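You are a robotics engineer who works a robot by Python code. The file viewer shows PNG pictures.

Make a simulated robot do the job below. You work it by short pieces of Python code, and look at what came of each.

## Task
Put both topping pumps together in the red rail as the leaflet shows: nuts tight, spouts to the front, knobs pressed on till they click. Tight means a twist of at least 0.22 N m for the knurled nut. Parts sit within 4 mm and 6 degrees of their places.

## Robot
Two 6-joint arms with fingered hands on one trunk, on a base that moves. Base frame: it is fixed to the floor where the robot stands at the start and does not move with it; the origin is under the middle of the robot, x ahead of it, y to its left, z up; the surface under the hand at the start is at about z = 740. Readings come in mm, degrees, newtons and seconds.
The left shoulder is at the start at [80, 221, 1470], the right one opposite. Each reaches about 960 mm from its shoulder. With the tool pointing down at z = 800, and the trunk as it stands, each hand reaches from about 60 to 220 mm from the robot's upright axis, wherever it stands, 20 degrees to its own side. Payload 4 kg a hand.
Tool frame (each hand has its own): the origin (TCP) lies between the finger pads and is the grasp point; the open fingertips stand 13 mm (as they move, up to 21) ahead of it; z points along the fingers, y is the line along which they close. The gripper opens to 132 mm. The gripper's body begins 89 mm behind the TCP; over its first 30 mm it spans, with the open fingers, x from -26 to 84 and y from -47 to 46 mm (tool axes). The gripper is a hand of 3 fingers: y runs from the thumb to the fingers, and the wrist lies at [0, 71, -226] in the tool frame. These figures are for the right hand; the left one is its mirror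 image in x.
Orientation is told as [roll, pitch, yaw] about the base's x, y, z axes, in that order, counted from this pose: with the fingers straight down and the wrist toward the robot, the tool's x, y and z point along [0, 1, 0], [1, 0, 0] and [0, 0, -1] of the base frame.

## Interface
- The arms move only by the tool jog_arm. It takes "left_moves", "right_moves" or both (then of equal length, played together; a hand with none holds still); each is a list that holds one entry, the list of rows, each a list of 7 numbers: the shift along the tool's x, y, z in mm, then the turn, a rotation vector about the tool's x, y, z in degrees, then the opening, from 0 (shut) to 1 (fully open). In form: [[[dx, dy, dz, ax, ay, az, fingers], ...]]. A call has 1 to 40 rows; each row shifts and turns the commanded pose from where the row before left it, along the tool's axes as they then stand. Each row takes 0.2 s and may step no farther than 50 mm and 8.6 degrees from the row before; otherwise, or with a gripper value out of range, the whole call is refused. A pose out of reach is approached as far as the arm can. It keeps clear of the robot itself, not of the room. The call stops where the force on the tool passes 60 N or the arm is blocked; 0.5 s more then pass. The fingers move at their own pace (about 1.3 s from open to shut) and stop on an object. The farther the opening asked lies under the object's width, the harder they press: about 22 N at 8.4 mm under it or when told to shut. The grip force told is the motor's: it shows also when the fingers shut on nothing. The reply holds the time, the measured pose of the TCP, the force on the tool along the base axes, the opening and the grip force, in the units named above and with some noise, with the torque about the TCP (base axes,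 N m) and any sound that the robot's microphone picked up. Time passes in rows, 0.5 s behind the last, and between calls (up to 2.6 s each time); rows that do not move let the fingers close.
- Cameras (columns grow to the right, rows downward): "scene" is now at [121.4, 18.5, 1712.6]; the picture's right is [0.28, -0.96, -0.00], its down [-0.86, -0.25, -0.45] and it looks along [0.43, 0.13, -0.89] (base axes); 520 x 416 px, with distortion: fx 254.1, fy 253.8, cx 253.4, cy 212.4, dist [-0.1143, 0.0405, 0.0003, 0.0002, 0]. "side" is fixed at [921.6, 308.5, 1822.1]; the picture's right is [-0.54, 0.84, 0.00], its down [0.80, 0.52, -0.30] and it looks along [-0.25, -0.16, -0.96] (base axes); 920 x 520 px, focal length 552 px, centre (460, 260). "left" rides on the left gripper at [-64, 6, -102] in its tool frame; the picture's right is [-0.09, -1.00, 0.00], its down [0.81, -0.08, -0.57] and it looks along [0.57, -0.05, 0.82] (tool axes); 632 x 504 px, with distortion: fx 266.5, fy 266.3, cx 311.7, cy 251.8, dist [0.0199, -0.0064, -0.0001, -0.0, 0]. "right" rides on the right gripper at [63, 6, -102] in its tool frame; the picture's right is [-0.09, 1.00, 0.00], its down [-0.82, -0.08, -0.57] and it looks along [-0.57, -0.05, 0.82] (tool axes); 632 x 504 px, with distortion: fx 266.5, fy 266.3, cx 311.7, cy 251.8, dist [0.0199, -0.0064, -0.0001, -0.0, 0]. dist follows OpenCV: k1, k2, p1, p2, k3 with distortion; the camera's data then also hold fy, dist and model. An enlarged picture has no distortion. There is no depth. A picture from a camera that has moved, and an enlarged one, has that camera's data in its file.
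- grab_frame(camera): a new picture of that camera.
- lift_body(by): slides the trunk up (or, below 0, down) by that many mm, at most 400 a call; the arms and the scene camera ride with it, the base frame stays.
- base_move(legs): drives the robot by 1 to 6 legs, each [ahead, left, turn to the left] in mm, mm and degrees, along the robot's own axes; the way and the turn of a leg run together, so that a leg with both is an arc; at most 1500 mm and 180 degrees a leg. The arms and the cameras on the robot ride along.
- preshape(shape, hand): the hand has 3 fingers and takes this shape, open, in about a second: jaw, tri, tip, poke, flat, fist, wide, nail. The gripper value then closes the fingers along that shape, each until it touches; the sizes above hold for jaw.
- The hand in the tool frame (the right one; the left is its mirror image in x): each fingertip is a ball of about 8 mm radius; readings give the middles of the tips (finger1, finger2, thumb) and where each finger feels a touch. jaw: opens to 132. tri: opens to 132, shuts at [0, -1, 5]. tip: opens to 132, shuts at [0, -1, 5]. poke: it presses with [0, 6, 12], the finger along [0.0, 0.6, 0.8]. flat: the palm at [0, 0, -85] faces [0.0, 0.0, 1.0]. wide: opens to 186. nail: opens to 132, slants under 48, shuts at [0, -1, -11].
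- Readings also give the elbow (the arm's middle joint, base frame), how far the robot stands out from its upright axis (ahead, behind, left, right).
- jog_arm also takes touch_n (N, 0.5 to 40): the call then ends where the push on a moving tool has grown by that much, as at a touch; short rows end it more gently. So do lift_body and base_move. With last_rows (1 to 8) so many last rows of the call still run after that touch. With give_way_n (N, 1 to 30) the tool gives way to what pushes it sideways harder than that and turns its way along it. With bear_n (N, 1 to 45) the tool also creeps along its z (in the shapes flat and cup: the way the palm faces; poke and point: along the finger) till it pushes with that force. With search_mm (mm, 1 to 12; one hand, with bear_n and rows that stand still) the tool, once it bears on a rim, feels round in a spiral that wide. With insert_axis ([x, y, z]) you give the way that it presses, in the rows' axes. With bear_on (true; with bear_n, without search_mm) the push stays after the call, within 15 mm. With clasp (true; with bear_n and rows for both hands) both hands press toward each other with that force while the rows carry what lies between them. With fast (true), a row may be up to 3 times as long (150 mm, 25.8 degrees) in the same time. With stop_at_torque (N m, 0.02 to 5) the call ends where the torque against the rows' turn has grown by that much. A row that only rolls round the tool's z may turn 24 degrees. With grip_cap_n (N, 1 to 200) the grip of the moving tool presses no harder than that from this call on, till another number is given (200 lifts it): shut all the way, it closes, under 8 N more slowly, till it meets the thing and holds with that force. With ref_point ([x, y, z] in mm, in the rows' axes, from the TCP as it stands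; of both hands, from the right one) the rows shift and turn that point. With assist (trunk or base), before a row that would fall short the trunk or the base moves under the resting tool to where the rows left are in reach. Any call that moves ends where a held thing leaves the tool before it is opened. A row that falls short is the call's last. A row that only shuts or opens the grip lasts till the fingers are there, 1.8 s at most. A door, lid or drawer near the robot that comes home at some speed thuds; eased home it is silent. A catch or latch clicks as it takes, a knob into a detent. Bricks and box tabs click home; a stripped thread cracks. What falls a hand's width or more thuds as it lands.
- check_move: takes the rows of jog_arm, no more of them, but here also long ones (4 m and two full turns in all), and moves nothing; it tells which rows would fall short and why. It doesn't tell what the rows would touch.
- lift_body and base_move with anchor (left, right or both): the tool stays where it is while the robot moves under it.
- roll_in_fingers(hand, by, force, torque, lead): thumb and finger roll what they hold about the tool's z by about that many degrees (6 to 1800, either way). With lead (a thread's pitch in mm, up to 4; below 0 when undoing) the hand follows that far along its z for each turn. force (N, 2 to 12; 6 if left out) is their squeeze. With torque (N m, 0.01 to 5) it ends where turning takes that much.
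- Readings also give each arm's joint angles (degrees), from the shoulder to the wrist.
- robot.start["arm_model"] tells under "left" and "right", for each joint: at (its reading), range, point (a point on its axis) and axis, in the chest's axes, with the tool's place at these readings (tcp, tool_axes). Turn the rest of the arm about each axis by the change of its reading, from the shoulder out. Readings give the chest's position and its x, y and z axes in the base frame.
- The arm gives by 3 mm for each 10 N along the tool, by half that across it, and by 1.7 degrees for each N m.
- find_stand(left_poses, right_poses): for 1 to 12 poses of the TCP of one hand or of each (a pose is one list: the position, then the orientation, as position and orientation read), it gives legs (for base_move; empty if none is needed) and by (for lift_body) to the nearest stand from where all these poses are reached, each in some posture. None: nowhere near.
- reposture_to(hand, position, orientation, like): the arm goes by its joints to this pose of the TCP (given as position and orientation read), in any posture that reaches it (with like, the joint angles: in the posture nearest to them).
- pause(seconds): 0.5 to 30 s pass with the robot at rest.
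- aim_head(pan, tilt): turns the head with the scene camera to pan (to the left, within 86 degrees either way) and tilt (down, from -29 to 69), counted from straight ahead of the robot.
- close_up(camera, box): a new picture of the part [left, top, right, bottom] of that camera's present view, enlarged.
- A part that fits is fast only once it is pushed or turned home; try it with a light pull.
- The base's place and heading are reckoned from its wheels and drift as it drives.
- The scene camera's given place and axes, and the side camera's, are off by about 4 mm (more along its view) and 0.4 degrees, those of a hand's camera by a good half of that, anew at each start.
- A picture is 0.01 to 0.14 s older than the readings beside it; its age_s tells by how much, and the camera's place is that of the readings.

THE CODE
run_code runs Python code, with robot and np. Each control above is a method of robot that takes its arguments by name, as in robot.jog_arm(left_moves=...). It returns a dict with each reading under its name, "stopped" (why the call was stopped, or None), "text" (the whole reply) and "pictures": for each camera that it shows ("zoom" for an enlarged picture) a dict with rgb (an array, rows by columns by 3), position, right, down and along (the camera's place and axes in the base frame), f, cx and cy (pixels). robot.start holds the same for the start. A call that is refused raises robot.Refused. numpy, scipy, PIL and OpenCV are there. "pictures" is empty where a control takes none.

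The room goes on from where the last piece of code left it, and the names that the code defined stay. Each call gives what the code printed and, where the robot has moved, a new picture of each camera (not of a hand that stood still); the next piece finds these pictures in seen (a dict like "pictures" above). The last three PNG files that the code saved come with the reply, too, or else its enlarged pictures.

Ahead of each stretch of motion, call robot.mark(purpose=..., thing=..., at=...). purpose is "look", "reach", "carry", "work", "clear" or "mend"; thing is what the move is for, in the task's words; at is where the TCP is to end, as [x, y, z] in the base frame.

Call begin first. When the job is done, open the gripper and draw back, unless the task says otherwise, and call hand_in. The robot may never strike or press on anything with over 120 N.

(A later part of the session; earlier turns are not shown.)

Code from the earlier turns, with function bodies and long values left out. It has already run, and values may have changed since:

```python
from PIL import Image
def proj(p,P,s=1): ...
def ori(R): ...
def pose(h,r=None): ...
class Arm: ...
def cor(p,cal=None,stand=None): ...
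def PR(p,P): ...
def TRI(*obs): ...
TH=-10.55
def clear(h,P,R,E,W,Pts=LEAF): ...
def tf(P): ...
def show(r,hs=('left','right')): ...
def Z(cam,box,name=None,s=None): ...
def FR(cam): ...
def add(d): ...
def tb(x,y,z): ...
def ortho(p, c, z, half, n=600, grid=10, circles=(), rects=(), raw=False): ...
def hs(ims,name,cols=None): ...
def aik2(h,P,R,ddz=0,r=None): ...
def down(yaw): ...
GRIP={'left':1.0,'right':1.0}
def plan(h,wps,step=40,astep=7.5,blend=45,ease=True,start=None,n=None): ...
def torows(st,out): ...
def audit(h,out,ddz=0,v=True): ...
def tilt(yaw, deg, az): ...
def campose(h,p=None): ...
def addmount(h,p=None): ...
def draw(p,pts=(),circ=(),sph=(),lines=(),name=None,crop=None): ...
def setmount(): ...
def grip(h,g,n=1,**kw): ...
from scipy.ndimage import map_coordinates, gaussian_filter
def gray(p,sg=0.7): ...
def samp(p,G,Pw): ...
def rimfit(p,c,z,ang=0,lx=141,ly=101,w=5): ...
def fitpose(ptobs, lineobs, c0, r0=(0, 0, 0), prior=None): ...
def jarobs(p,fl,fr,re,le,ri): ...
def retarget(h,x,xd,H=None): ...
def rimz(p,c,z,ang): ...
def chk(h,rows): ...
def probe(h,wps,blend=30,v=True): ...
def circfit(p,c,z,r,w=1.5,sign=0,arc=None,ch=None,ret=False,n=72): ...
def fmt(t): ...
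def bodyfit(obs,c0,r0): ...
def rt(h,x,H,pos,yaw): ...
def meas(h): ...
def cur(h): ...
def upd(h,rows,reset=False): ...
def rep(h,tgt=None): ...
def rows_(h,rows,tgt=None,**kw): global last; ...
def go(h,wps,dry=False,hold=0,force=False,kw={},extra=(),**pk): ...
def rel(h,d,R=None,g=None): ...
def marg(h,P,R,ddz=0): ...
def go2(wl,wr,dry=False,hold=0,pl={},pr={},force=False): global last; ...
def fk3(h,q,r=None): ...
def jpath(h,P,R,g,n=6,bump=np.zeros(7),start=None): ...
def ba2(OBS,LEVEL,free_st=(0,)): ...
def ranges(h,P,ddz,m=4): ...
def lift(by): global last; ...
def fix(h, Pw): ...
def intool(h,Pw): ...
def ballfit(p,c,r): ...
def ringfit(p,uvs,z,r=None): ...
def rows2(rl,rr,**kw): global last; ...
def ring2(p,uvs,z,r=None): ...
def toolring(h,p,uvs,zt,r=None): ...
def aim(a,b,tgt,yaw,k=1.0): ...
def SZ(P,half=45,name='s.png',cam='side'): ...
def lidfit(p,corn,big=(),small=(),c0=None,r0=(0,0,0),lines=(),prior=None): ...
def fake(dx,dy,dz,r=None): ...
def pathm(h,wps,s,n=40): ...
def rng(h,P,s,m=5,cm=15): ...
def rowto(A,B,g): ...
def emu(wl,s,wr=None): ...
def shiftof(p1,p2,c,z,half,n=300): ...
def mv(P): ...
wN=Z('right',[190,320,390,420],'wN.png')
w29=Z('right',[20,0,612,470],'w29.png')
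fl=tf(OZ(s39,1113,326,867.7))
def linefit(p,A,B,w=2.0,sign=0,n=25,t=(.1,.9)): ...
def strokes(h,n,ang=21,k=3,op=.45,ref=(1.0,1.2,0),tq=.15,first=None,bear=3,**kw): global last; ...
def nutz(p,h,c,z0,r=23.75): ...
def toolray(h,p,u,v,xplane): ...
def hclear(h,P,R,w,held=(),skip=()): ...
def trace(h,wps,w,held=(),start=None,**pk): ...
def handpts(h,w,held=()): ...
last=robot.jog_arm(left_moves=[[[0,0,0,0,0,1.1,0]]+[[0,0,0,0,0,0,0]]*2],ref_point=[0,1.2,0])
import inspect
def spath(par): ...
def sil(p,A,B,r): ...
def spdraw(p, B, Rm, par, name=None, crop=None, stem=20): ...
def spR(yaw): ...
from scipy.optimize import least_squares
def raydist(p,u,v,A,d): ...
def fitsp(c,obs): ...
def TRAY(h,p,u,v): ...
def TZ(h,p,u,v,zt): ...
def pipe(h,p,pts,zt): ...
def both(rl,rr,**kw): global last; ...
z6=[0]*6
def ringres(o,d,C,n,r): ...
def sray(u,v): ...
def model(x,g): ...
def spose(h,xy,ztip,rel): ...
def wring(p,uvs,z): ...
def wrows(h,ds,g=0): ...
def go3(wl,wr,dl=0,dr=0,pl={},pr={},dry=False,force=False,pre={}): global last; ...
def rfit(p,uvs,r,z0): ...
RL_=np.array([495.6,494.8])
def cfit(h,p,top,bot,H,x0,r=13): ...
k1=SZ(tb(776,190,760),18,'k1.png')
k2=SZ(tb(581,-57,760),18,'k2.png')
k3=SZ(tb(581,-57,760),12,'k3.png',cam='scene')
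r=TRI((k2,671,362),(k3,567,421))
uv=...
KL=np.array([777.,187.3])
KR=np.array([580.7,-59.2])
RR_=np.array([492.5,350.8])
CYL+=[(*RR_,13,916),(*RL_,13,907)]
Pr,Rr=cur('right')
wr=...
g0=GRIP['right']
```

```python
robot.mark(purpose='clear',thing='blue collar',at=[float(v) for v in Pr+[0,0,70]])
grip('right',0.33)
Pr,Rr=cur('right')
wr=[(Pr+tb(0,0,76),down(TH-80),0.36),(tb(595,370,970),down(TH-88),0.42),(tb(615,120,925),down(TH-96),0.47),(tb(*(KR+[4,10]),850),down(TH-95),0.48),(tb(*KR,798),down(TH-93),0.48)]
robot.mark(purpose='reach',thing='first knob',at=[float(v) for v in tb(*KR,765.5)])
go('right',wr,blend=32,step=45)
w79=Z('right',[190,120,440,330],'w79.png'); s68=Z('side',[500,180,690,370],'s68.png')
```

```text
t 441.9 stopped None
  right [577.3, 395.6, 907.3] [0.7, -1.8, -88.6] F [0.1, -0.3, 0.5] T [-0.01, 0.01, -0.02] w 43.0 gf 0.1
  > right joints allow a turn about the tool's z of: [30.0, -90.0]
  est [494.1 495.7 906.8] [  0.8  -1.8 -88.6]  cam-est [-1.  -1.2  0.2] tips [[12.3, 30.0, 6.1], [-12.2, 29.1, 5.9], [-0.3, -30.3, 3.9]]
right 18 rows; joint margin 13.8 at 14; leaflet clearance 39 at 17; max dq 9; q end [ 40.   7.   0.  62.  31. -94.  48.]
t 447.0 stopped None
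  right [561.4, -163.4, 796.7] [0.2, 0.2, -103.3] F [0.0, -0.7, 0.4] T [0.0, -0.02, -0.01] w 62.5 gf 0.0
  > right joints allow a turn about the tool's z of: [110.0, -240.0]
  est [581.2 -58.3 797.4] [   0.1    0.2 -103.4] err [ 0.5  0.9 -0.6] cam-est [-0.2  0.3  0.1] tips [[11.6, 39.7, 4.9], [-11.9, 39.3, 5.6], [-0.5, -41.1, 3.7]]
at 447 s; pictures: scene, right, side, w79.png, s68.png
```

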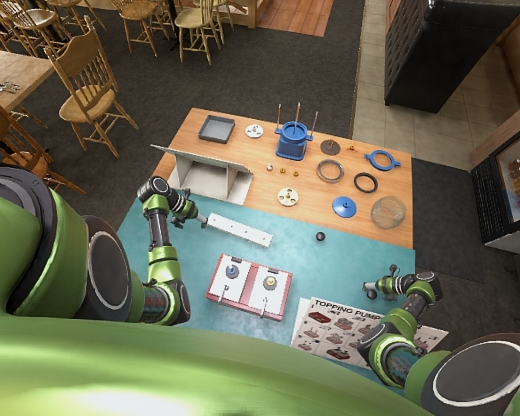

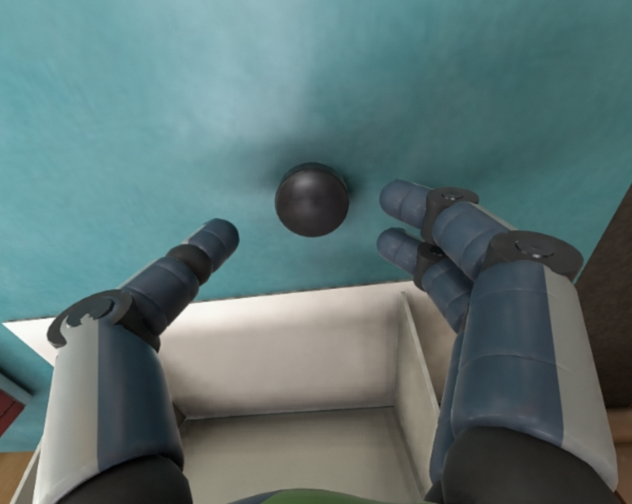

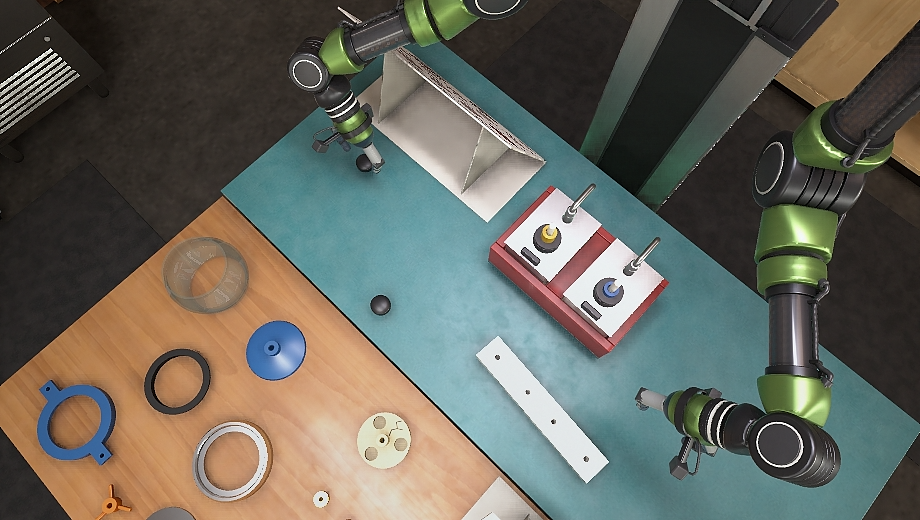

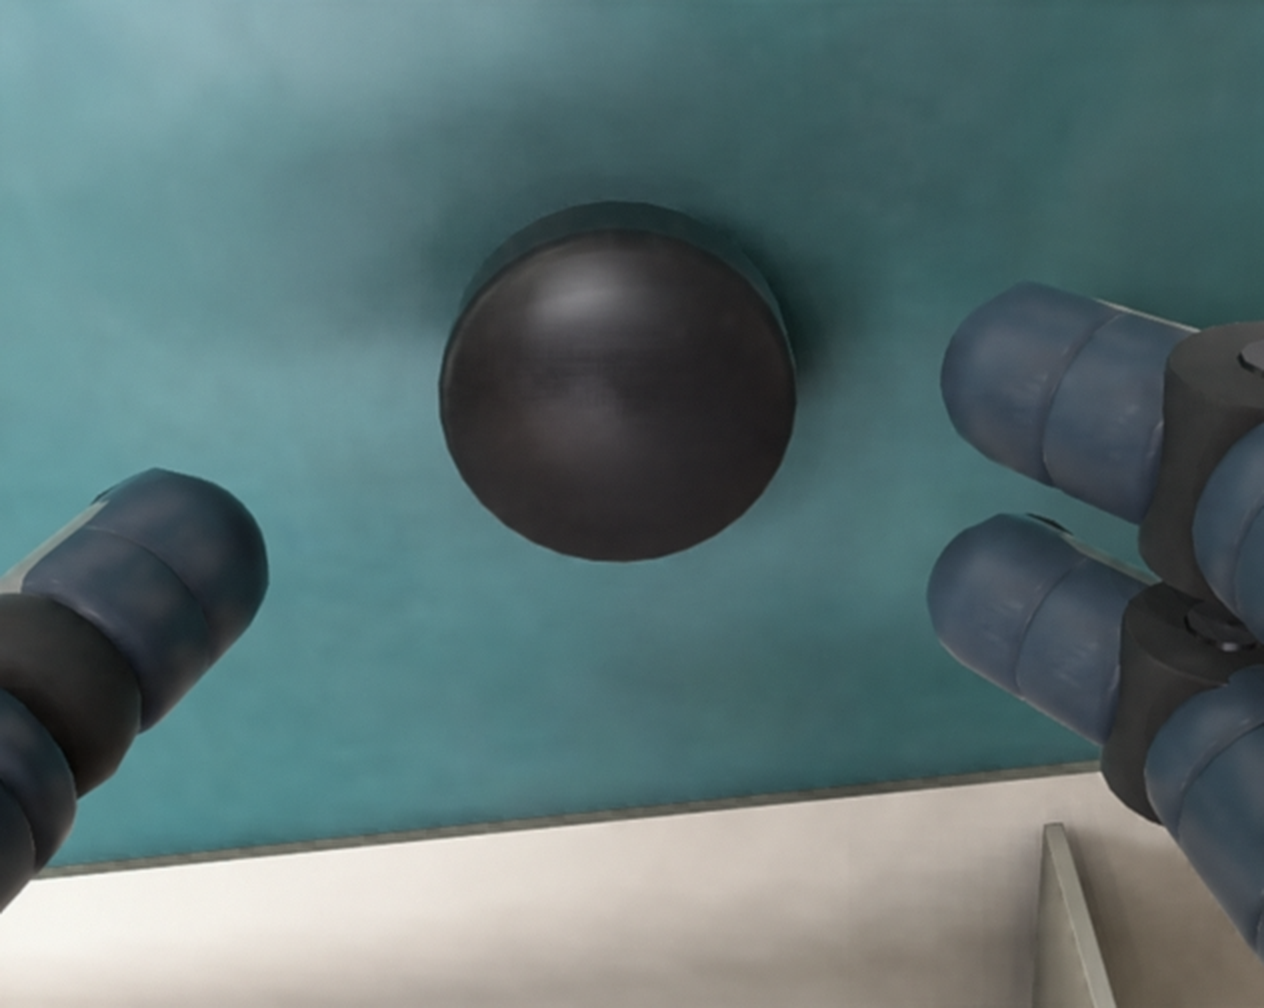

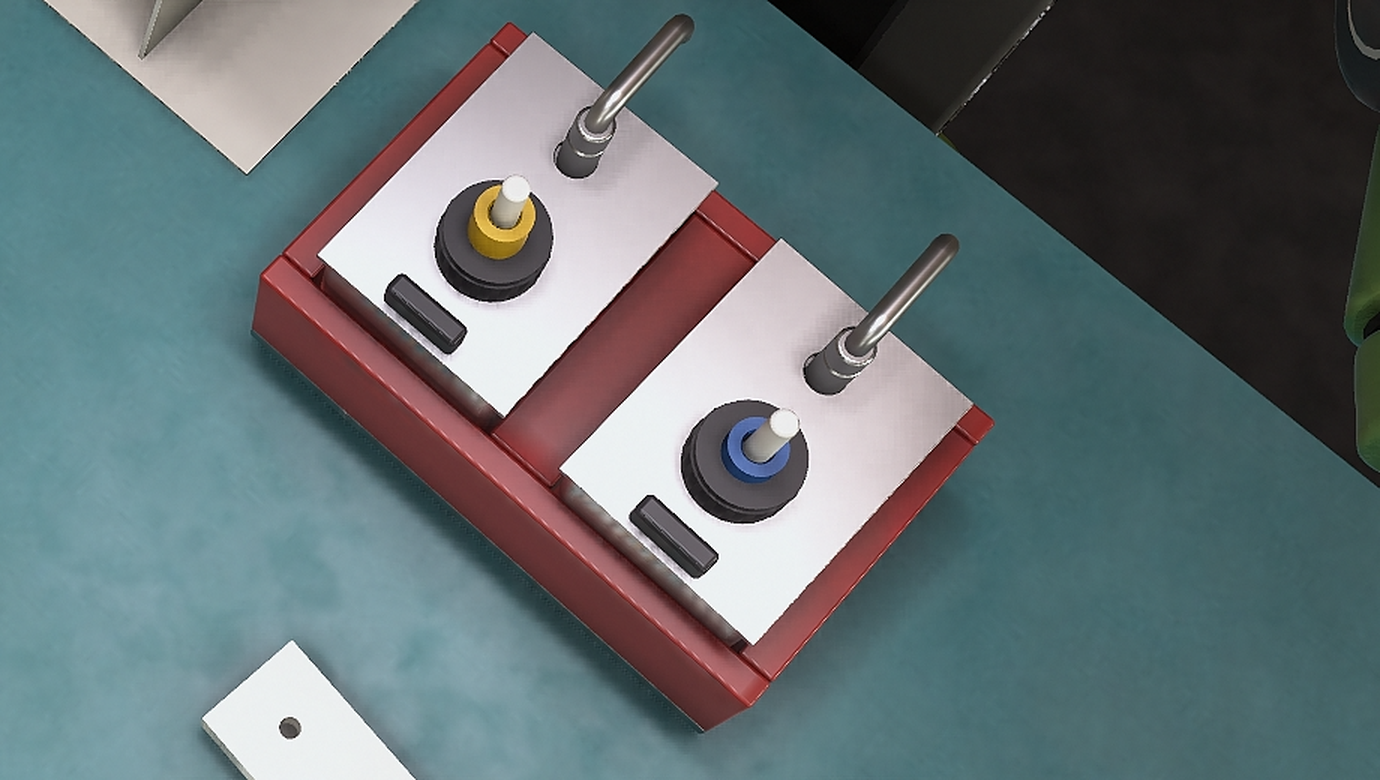

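```python
top=[(439,390),(797,390),(620,562),(490,511),(745,513),(455,450),(783,455),(560,553),(680,553)]; bot=[(615,200),(520,229),(720,230),(470,285),(770,290)]
for zt in (31,32.5,34): print(toolring('right',w79,top,zt))
for zt in (42,43.5,45): print(toolring('right',w79,bot,zt))
ka,kb=cfit('right',w79,top,bot,10.5,[0,1,32.5,0,0],r=20)
I=ortho(s68,(440,422),923,120,n=960); I.save('o60.png')
print(circfit(s68,RL_,942,5.8,w=1.5),circfit(s68,RR_,942,5.8,w=1.5))
print(circfit(s68,RL_,906,13,w=1.5),circfit(s68,RR_,915.5,13,w=1.5))
```

```text
(array([-0.8,  1.7, 31. ]), np.float64(19.59))
(array([-1.5,  1.6, 32.5]), np.float64(19.81))
(array([-2.2,  1.6, 34. ]), np.float64(20.04))
(array([-0.4,  1.7, 42. ]), np.float64(19.61))
(array([-1. ,  1.7, 43.5]), np.float64(19.82))
(array([-1.7,  1.6, 45. ]), np.float64(20.03))
top [-0.3  1.7 33.1] tilt [-7.8 -0.3] bottom [-1.7  1.6 43.5] res 0.142
(array([495.7, 495.1]), np.float64(5.768487673058569), 47) (array([491.9, 351.1]), np.float64(5.734906398646842), 58)
(array([496.5, 494.5]), np.float64(12.90945632639018), 55) (array([493. , 351.2]), np.float64(13.052050359172318), 47)
at 447 s; pictures: o60.png
```

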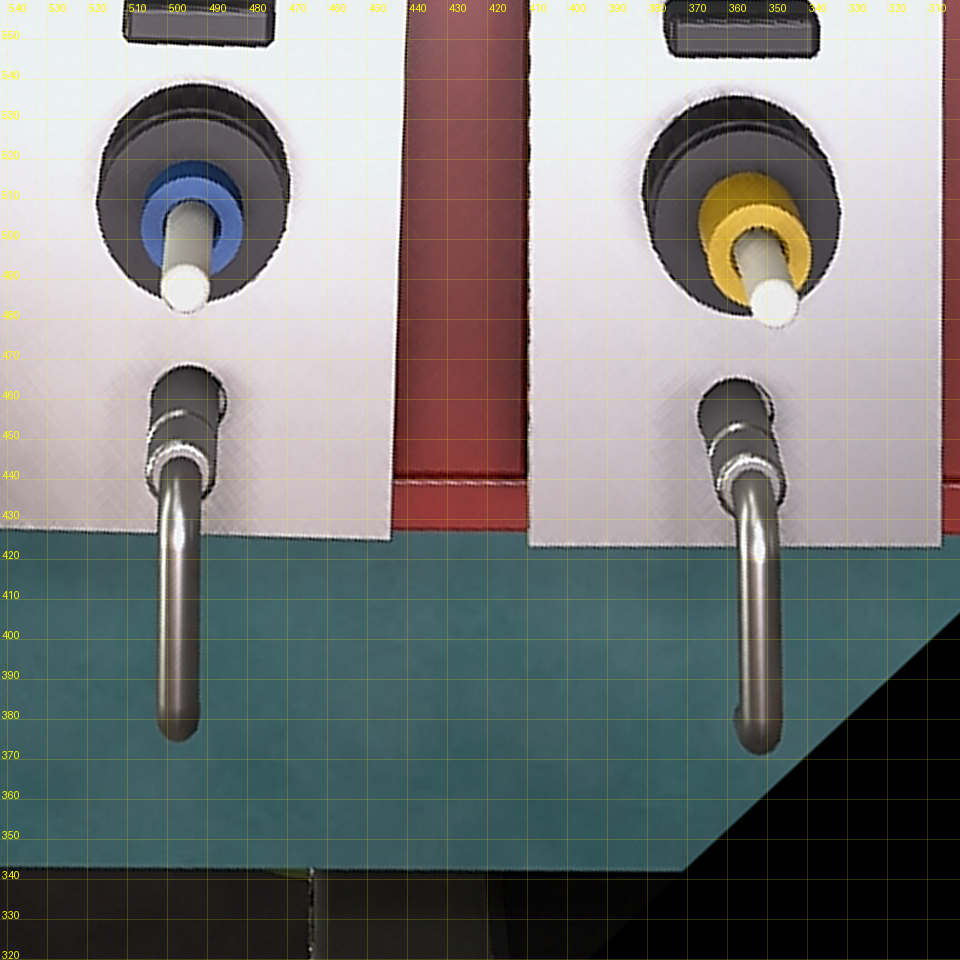

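```python
P,R=cur('right')
go('right',[(P+R@[-1.5,0.7,32.5],down(TH-93),0.42)],step=14)
w80=Z('right',[200,140,430,330],'w80.png')
```

```text
right 4 rows; joint margin 12.9 at 3; leaflet clearance 26 at 3; max dq 4; q end [ 39.  11.   0.  50.  31. -88.  44.]
t 448.2 stopped None
  right [559.9, -166.7, 765.0] [-0.3, -0.3, -103.4] F [-0.2, 1.0, 0.0] T [0.01, 0.0, -0.01] w 55.8 gf 0.0
  > right joints allow a turn about the tool's z of: [100.0, -230.0]
  est [579.9 -59.2 765. ] [  -0.1   -0.1 -103.5] err [ 0.1 -0.3  0.1] cam-est [-0.5  0.5  0.4] tips [[11.6, 35.9, 6.1], [-11.1, 36.0, 4.9], [-0.2, -37.8, 3.7]]
at 448 s; pictures: scene, right, side, w80.png
```

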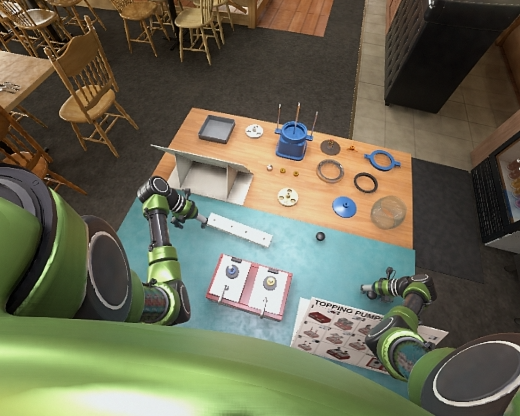

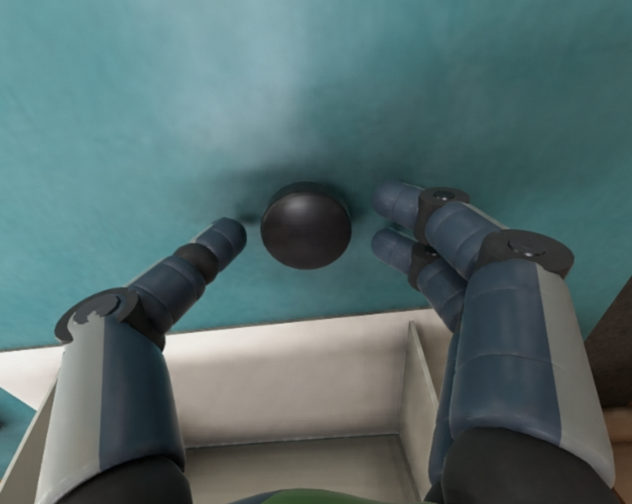

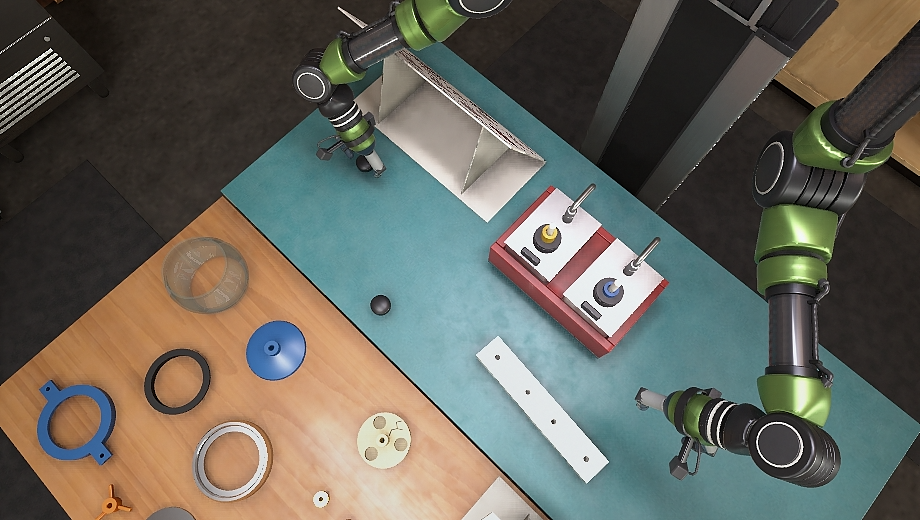

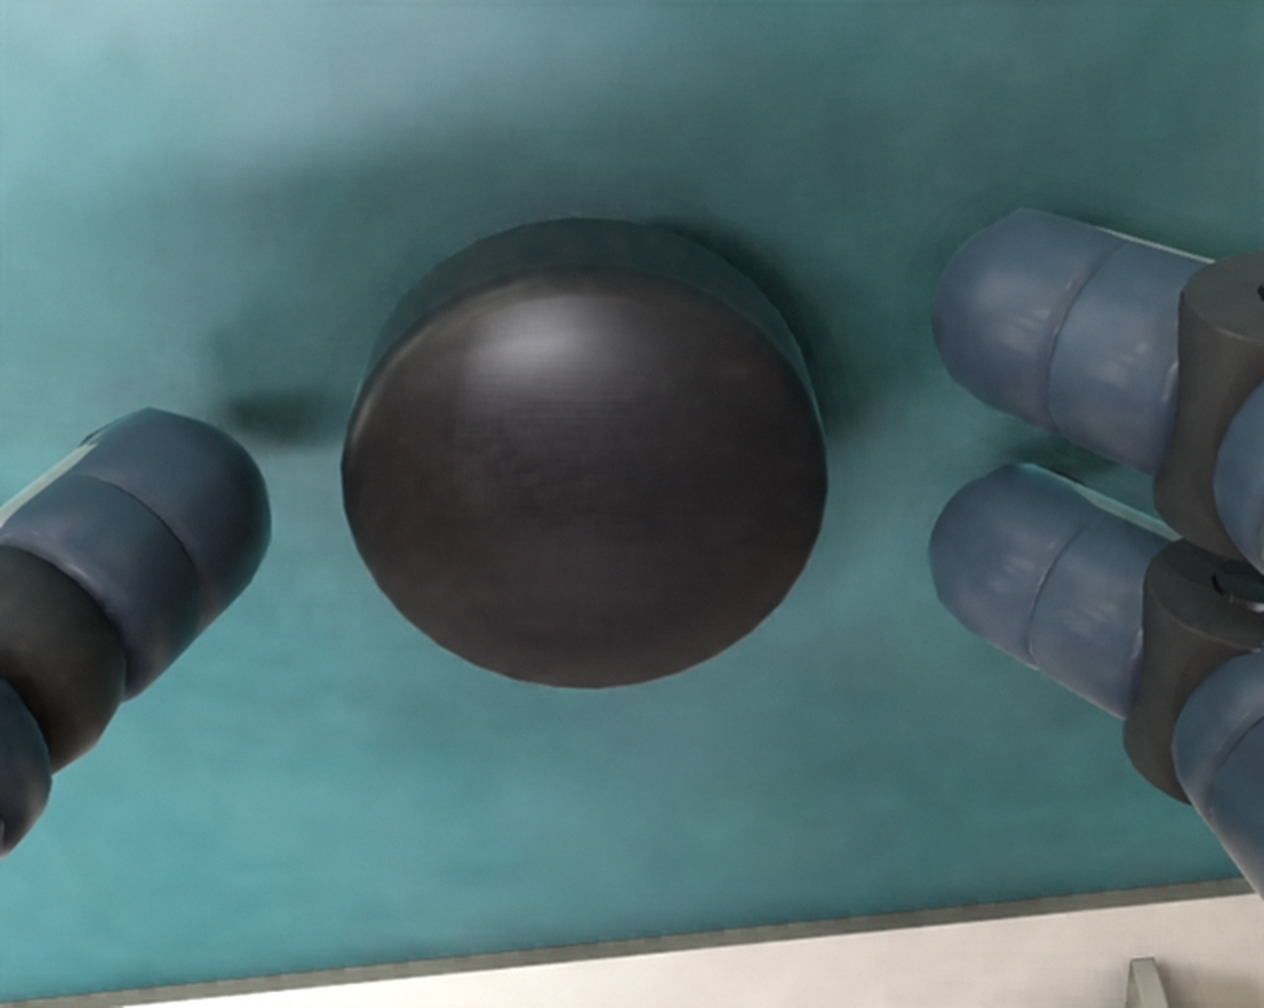

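```python
top=[(341,468),(828,478),(585,688),(410,623),(760,626),(358,548),(810,553),(490,671),(680,671)]; bot=[(590,217),(490,237),(690,238),(410,290),(770,300)]
for zt in (-1,0.5,2): print(toolring('right',w80,top,zt))
for zt in (10,11.5,13): print(toolring('right',w80,bot,zt))
```

```text
(array([ 1.3, -0.9, -1. ]), np.float64(19.6))
(array([ 0.4, -1. ,  0.5]), np.float64(19.9))
(array([-0.5, -1.1,  2. ]), np.float64(20.2))
(array([ 0.9, -0.8, 10. ]), np.float64(19.9))
(array([ 0.1, -0.9, 11.5]), np.float64(20.18))
(array([-0.7, -1. , 13. ]), np.float64(20.45))
at 448 s; pictures: none, as the robot has not moved
```

```python
rows_('right',[[0.4,-1.7,0,0,0,0,0.36],z6+[0.33],z6+[0],z6+[0]],grip_cap_n=22)
robot.mark(purpose='carry',thing='first knob',at=[float(v) for v in tb(*RL_,960)])
w81a=Z('right',[200,140,430,330])
rows_('right',wrows('right',[(0,0,4),(0,0,9),(0,0,12),(0,0,10)]))
w81=Z('right',[200,140,430,330],'w81.png'); k4=SZ(tb(*KR,790),22,'k4.png'); k5=SZ(tb(*KR,790),14,'k5.png',cam='scene')
```

```text
t 449.7 stopped None
  right [559.9, -165.5, 765.1] [-0.3, -0.2, -103.4] F [0.6, -0.7, -0.2] T [0.01, 0.01, 0.02] w 34.6 gf 22.2
  > right_touch: [[9.0, 20.4, 4.7], [-8.4, 20.6, 5.5], [-0.3, -16.4, 2.9]]
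  > right joints allow a turn about the tool's z of: [100.0, -230.0]
  est [580.3 -58.  765. ] [  -0.1   -0.1 -103.5]  cam-est [-0.5 -0.2 -0. ] tips [[12.1, 24.8, 5.6], [-12.5, 25.0, 5.5], [-0.2, -21.9, 2.6]]
t 451.1 stopped None
  right [560.5, -163.1, 801.4] [-0.3, -0.3, -103.4] F [-0.3, 0.4, 0.1] T [0.01, -0.03, 0.0] w 33.9 gf 22.0
  > right_touch: [[9.4, 20.4, 5.5], [-9.0, 19.0, 5.1], [0.3, -15.3, 3.0]]
  > right joints allow a turn about the tool's z of: [110.0, -240.0]
  est [580.4 -57.9 800.3] [  -0.2   -0.2 -103.4]  cam-est [0.1 0.3 0.4] tips [[12.1, 24.8, 5.6], [-12.5, 25.0, 5.5], [-0.2, -21.9, 2.6]]
at 451 s; pictures: scene, right, side, w81.png, k4.png, k5.png
```

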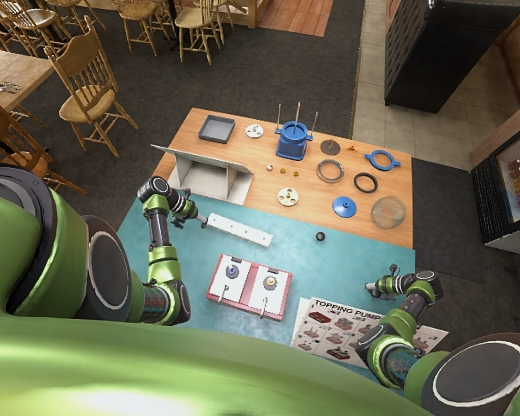

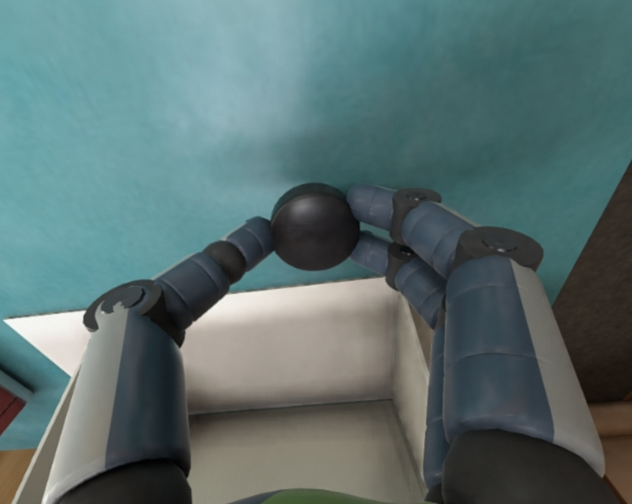

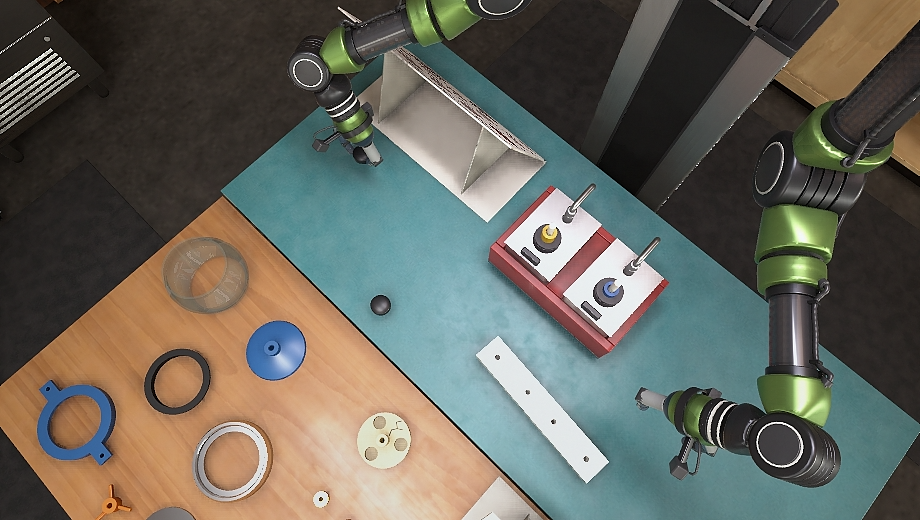

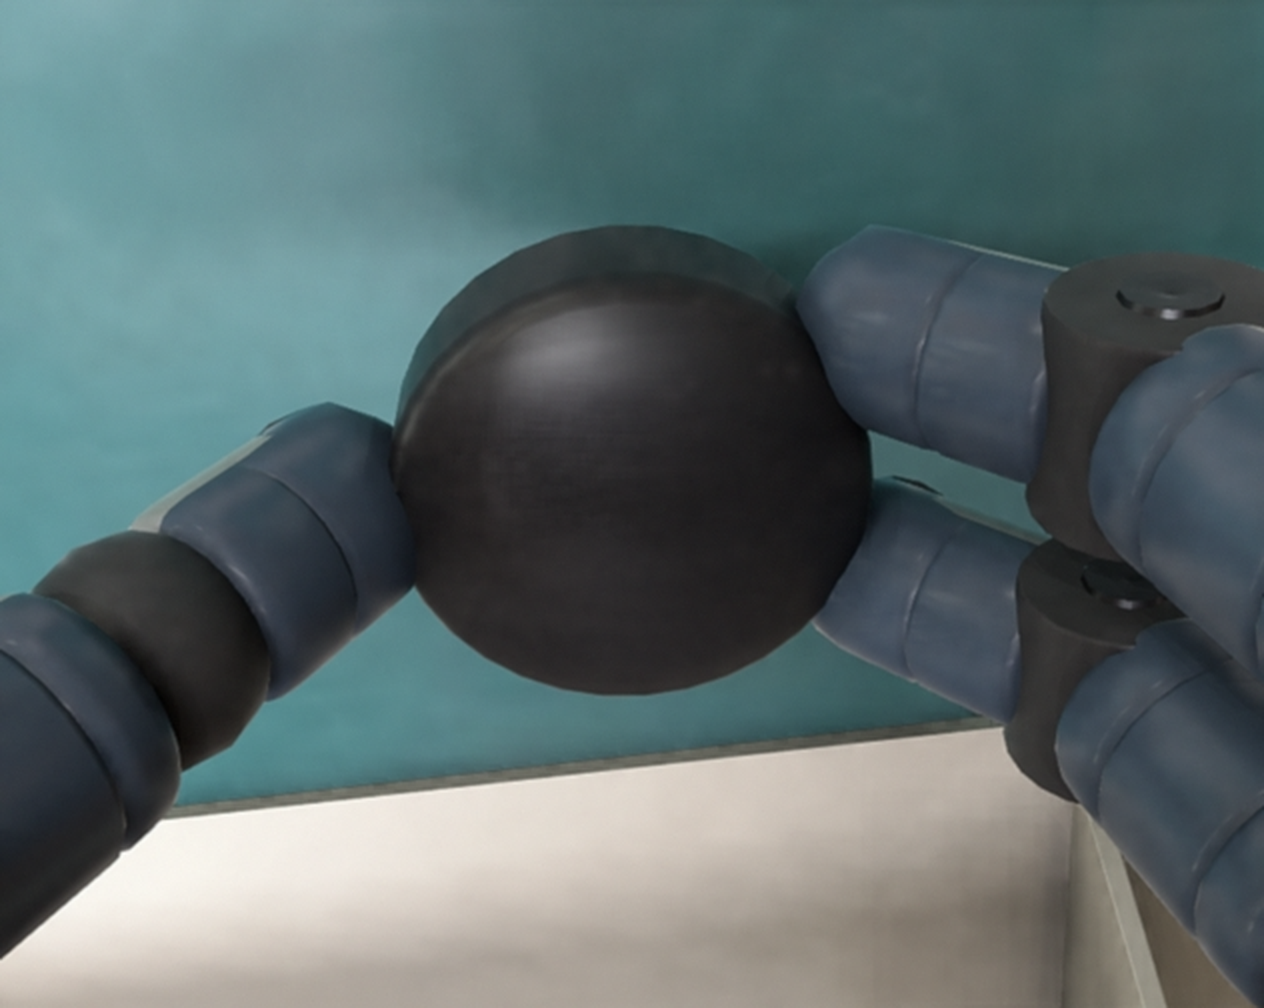

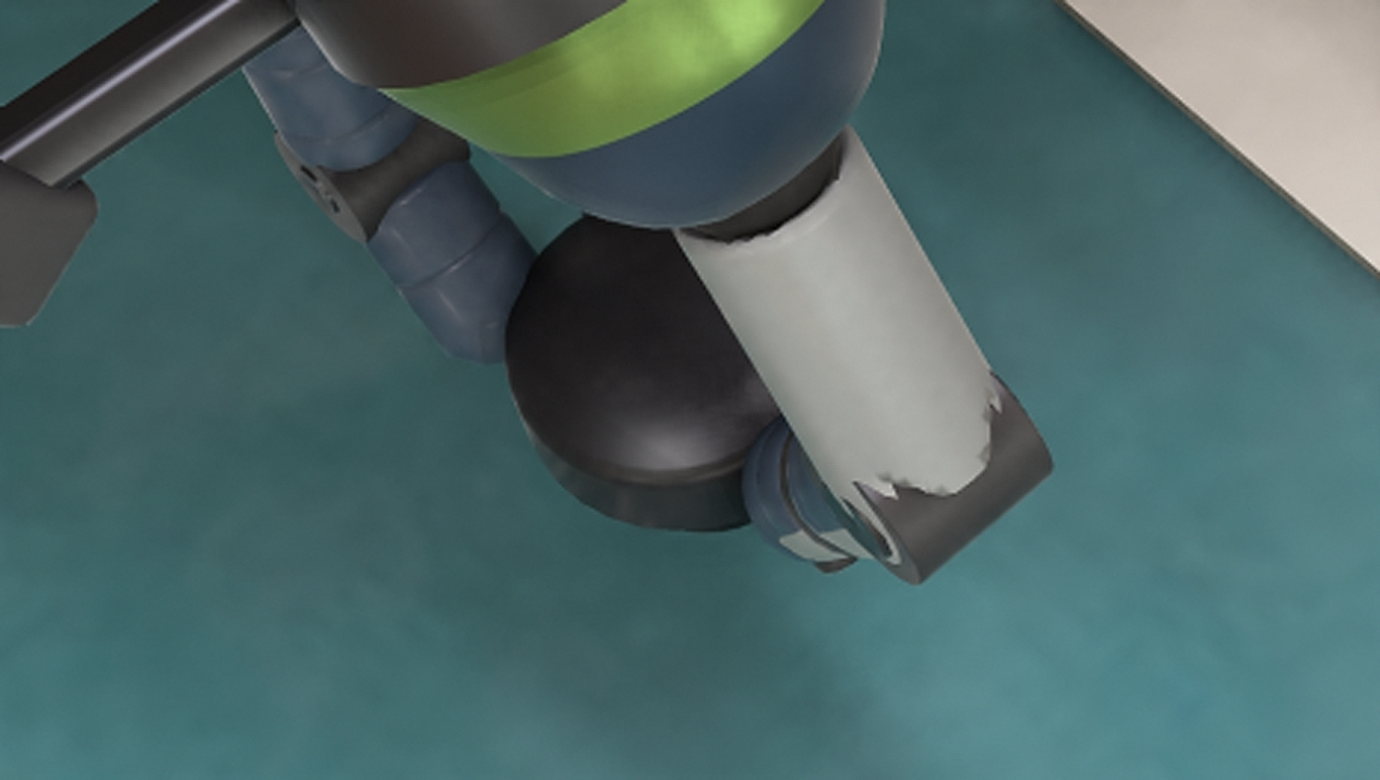

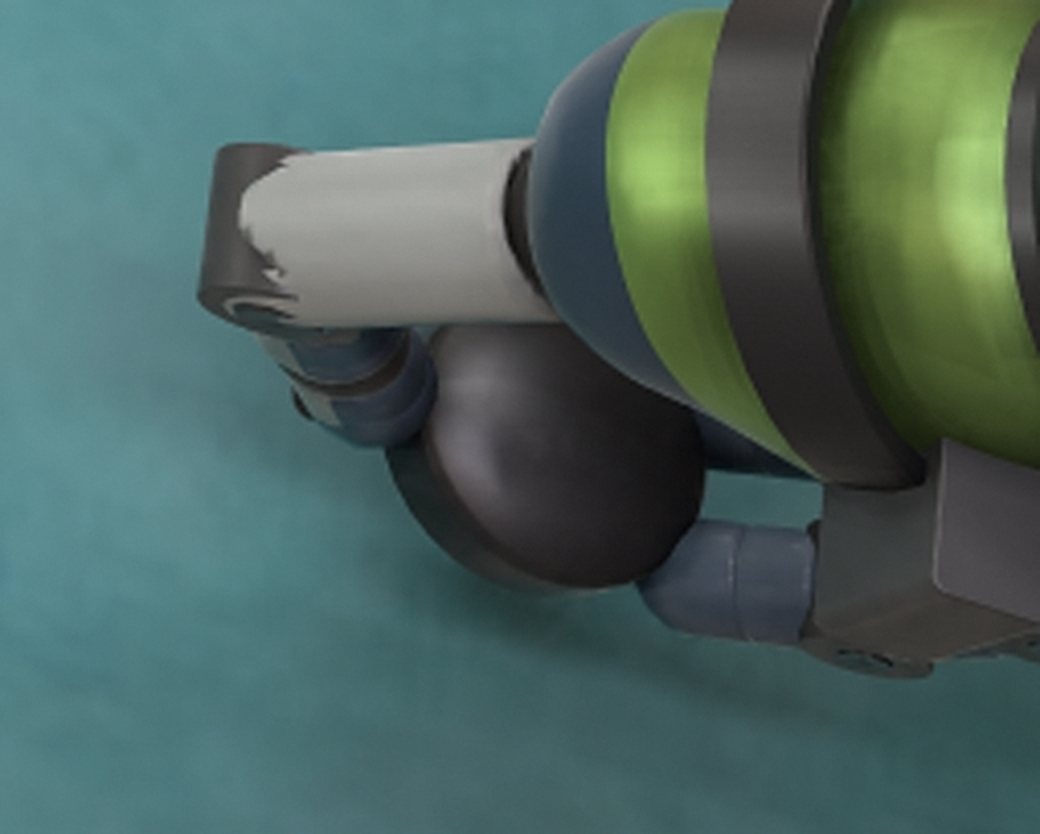

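```python
def edgepts(p,c0,n,r,arc,w=1.5,h='right',N=40):
    """refine a circle's outline in the picture by the strongest step; tool frame in, pixel points out"""
    P,R=campose(h,p); G=gaussian_filter(np.asarray(p['rgb']).astype(float)@np.array([-.5,1,.5]),0.6)
    e1=np.cross([0,1,0],n); e1/=np.linalg.norm(e1); e2=np.cross(n,e1); out=[]
    for a in np.radians(np.linspace(*arc,N)):
        o=np.linspace(-w,w,61); X=c0+(r+o)[:,None]*(np.cos(a)*e1+np.sin(a)*e2); Wd=X@R.T+P
        V=samp(p,G,Wd[None])[0]; D=np.gradient(V); i=np.nanargmax(D); out.append(PR(p,Wd[i])[0])
    return out
def kfit(p,x0,H=10,arcs_top=((130,230),),arcs_bot=((-60,30),),h='right'):
    x=np.array(x0,float)
    for it in range(2):
        n=np.array([np.tan(np.radians(x[3])),np.tan(np.radians(x[4])),1]); n/=np.linalg.norm(n)
        top=sum([edgepts(p,x[:3],n,19.9,a,h=h,w=1.5-.6*it) for a in arcs_top],[]); bot=sum([edgepts(p,x[:3]+n*H,n,19.9,a,h=h,w=1.5-.6*it) for a in arcs_bot],[])
        T=[TRAY(h,p,*uv) for uv in top]; B=[TRAY(h,p,*uv) for uv in bot]
        def f(x):
            n=np.array([np.tan(np.radians(x[3])),np.tan(np.radians(x[4])),1]); n/=np.linalg.norm(n)
            return np.r_[[ringres(o,d,x[:3],n,19.9) for o,d in T],[ringres(o,d,x[:3]+n*H,n,19.9) for o,d in B],0.3*(x[2]-x0[2])]
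        r=least_squares(f,x,loss='cauchy',f_scale=.1); x=r.x
    n=np.array([np.tan(np.radians(x[3])),np.tan(np.radians(x[4])),1]); n/=np.linalg.norm(n)
    print(x.round(2),'mouth',(x[:3]+n*24.5).round(2),np.median(np.abs(r.fun)).round(3)); return x,n
A_=dict(arcs_top=((125,240),),arcs_bot=((-70,30),))
kfit(w80,[0.4,-1,0.5,0,0],**A_); kfit(w80,[0.4,-1,0.5,0,0],arcs_top=((95,265),),arcs_bot=((-65,65),))
kfit(w81a,[0,2.8,0.5,0,0],**A_); kx,kn=kfit(w81,[0,2.8,0.5,0,0],**A_)
cfit('right',w81,[(393,470),(872,480),(630,695),(455,625),(800,632),(540,682),(720,682),(415,570)],[(630,225),(530,244),(730,246),(450,300),(408,372),(795,290)],10,[0,3,0.5,0,0],r=19.9)
cfit('right',w80,top,bot,10,[0,-1,0.5,0,0],r=19.9)
```

```text
[ 0.8 -1.1  0.5 -1.8  0.5] mouth [-0. -1. 25.] 0.035
[ 0.8 -0.9  0.5 -1.9 -0.5] mouth [ 0.  -1.1 25. ] 0.045
[ 0.   2.7  0.1 -2.5 -1.3] mouth [-1.1  2.1 24.5] 0.044
[ 0.1  2.7 -0.1 -1.2 -2. ] mouth [-0.5  1.8 24.4] 0.036
top [0.2 3.1 1.3] tilt [-7.  -3.6] bottom [-1.   2.5 11.2] res 0.198
top [ 0.9 -0.9  0.3] tilt [-1.8 -0.6] bottom [ 0.6 -1.  10.3] res 0.091
at 451 s; pictures: none, as the robot has not moved
```

```python
ka=np.array([0.1,2.7,0]); kb=np.array([0.2,1.95,24.5])
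RL_=np.array([495.8,495.0])
Pk,Rk=aim(ka,kb,tb(*(RL_+[-0.7,0.5]),951),TH-84); print(tf(Pk),ori(Rk))
P,R=cur('right')
wr=[(tb(590,-35,865),down(TH-95)),(tb(615,120,935),down(TH-96)),(tb(590,370,995),down(TH-88)),(Pk+tb(6,-8,28),Rk),(Pk,Rk)]
trace('right',wr,34,[[0,2,6,21],[0,2,16,12]],blend=35,step=45)
go('right',wr,blend=35,step=45)
w82=Z('right',[200,120,430,310],'w82.png'); s69=SZ(tb(*RL_,950),25,'s69.png')
fl=FR('left'); print(proj(cor(fl),np.array([tb(*RL_,947)])))
```

```text
[494.7 498.2 975.4] [ -0.2  -1.8 -94.5]
Traceback (most recent call last):
  File "code239", line 6, in <module>
    trace('right',wr,34,[[0,2,6,21],[0,2,16,12]],blend=35,step=45)
    ~~~~~^^^^^^^^^^^^^^^^^^^^^^^^^^^^^^^^^^^^^^^^^^^^^^^^^^^^^^^^^
  File "code167", line 26, in trace
    for P_,R_,g_ in out: print(tf(P_).round(),round(ori(R_)[2]-TH),aik2(h,P_,R_)[0].round()[[0,1,3,4,5,6]],hclear(h,P_,R_,w,held))
                                                                   ~~~~^^^^^^^^^
  File "code23", line 4, in aik2
    A=A_[h]; sg=1 if h=='left' else -1
      ~~^^^
KeyError: 'right'
at 451 s; pictures: none, as the robot has not moved
```

```python
KA=A_
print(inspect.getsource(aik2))
import linecache
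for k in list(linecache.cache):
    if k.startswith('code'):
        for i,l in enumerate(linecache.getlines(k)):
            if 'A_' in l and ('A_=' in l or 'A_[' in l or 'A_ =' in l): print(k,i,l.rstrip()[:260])
```

```text
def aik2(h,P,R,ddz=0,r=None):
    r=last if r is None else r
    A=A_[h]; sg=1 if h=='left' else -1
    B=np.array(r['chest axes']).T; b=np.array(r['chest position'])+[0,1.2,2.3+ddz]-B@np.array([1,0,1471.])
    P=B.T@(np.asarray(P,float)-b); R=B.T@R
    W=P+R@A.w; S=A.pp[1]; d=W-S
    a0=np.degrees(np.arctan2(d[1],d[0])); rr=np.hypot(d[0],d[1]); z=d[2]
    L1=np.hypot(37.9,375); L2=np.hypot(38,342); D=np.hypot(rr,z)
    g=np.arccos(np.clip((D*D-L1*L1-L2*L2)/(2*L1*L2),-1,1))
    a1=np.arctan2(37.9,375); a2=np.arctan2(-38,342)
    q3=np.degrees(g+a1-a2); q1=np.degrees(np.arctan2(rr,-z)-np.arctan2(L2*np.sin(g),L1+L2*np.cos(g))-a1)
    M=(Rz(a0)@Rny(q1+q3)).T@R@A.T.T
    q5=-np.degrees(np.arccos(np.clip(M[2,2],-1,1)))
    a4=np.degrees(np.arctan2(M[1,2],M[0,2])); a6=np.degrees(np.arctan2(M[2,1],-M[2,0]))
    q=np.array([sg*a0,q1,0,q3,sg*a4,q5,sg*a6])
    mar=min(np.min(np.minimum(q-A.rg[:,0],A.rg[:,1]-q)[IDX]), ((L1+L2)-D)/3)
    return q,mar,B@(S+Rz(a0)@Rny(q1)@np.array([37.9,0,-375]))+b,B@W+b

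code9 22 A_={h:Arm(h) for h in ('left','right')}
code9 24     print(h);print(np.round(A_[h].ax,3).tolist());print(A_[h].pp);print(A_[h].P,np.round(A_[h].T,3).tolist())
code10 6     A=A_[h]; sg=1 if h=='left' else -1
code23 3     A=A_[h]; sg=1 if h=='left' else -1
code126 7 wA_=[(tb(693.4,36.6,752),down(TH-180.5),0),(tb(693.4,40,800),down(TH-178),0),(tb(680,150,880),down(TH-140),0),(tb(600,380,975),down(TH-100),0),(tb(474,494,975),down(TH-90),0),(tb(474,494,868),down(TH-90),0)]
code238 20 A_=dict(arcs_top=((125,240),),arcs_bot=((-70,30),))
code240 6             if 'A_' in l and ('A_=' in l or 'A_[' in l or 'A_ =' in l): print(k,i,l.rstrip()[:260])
at 451 s; pictures: none, as the robot has not moved
```

```python
A_={h:Arm(h) for h in ('left','right')}
for h in A_: print(aik2(h,*pose(h))[0].round(1),last[h+'_joint angles'])
assert np.abs(aik2('right',*pose('right'))[0]-last['right_joint angles']).max()<2
trace('right',wr,34,[[0,2,6,21],[0,2,16,12]],blend=35,step=45)
go('right',wr,blend=35,step=45)
w82=Z('right',[200,120,430,310],'w82.png'); s69=SZ(tb(*RL_,950),25,'s69.png')
fl=FR('left'); uv=proj(cor(fl),np.array([tb(*RL_,947)]))[0]; print(uv)
w83=Z('left',[int(uv[0]-45),int(uv[1]-40),int(uv[0]+45),int(min(503,uv[1]+40))],'w83.png')
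```

```text
Traceback (most recent call last):
  File "code241", line 1, in <module>
    A_={h:Arm(h) for h in ('left','right')}
          ~~~^^^
  File "code9", line 21, in __init__
    a/=np.linalg.norm(a); ax.append(CH_R@R@a); R=R@rod(a,np.radians(-m['at'][i]))
                                                   ~~~^^^^^^^^^^^^^^^^^^^^^^^^^^^
TypeError: 'list' object is not callable
at 451 s; pictures: none, as the robot has not moved
```

```python
def rod(a,t):
    K=np.array([[0,-a[2],a[1]],[a[2],0,-a[0]],[-a[1],a[0],0]]); return np.eye(3)+np.sin(t)*K+(1-np.cos(t))*K@K
A_={h:Arm(h) for h in ('left','right')}
for h in A_: print(aik2(h,*pose(h))[0].round(1),last[h+'_joint angles'])
assert np.abs(aik2('right',*pose('right'))[0]-last['right_joint angles']).max()<2
trace('right',wr,34,[[0,2,6,21],[0,2,16,12]],blend=35,step=45)
go('right',wr,blend=35,step=45)
w82=Z('right',[200,120,430,310],'w82.png'); s69=SZ(tb(*RL_,950),25,'s69.png')
fl=FR('left'); uv=proj(cor(fl),np.array([tb(*RL_,947)]))[0]; print(uv)
w83=Z('left',[int(uv[0]-45),int(uv[1]-40),int(uv[0]+45),int(min(503,uv[1]+40))],'w83.png')
```

```text
[  32.1   -0.8    0.    93.8   38.3 -106.3   74.6] [32.2, -0.8, 0.0, 93.9, 38.3, -106.4, 74.5]
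[ 38.9   6.6   0.   62.5  31.  -94.6  49.3] [39.1, 6.4, 0.0, 62.8, 31.0, -94.8, 49.1]
[584. -50. 822.] -94 [ 38.   4.  69.  32. -97.  53.] (271, 'box0')
[590. -31. 859.] -95 [  35.    1.   80.   34. -101.   60.] (261, 'box0')
[596.   4. 883.] -95 [  30.   -2.   87.   36. -102.   67.] (235, 'box0')
[602.  42. 900.] -95 [  24.   -4.   92.   38. -100.   74.] (206, 'box0')
[609.  81. 917.] -96 [ 18.  -6.  97.  39. -99.  81.] (181, 'box1')
[613. 120. 933.] -96 [ 11.  -7. 101.  40. -96.  88.] (156, 'box1')
[611. 161. 945.] -95 [  4.  -8. 104.  40. -94.  94.] (131, 'box1')
[607. 202. 955.] -93 [ -3.  -9. 106.  40. -91.  99.] (108, 'box1')
[603. 244. 965.] -92 [-10.  -8. 107.  39. -89. 105.] (93, 'box1')
[599. 285. 975.] -91 [-17.  -7. 108.  38. -87. 110.] (86, 'box3')
[594. 326. 984.] -89 [-24.  -5. 107.  36. -85. 115.] (83, 'box3')
[586. 367. 993.] -88 [-30.  -3. 107.  35. -83. 120.] (78, 'cyl1')
[565. 404. 997.] -87 [-37.  -2. 106.  32. -81. 125.] (70, 'cyl1')
[ 540.  438. 1000.] -86 [-44.  -1. 106.  30. -79. 130.] (60, 'cyl4')
[ 514.  472. 1002.] -85 [-50.   0. 105.  27. -77. 135.] (38, 'cyl4')
[498. 494. 989.] -84 [-54.   1. 102.  26. -74. 137.] (19, 'cyl4')
[495. 498. 975.] -84 [-55.   1.  99.  25. -72. 137.] (4, 'cyl4')
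right 17 rows; joint margin 13.3 at 2; leaflet clearance 52 at 0; max dq 11; q end [-55.   1.   0.  99.  25. -72. 137.]
t 455.8 stopped None
  right [579.2, 397.3, 975.4] [-0.2, -1.6, -94.9] F [0.4, 0.2, -0.2] T [-0.03, -0.03, 0.0] w 33.2 gf 14.9
  > right_touch: [[9.7, 19.4, 4.5], [-8.4, 18.8, 5.4], [-0.6, -18.2, 4.1]]
  > right joints allow a turn about the tool's z of: [30.0, -70.0]
  est [495.6 498.  975.6] [ -0.2  -1.7 -94.8] err [ 0.9 -0.2  0.2] cam-est [-0.2  1.2  0.4] tips [[12.5, 23.8, 4.9], [-11.7, 23.1, 4.1], [-0.7, -23.0, 3.0]]
[519.1 435.6]
at 456 s; pictures: scene, right, side, w82.png, s69.png, w83.png
```

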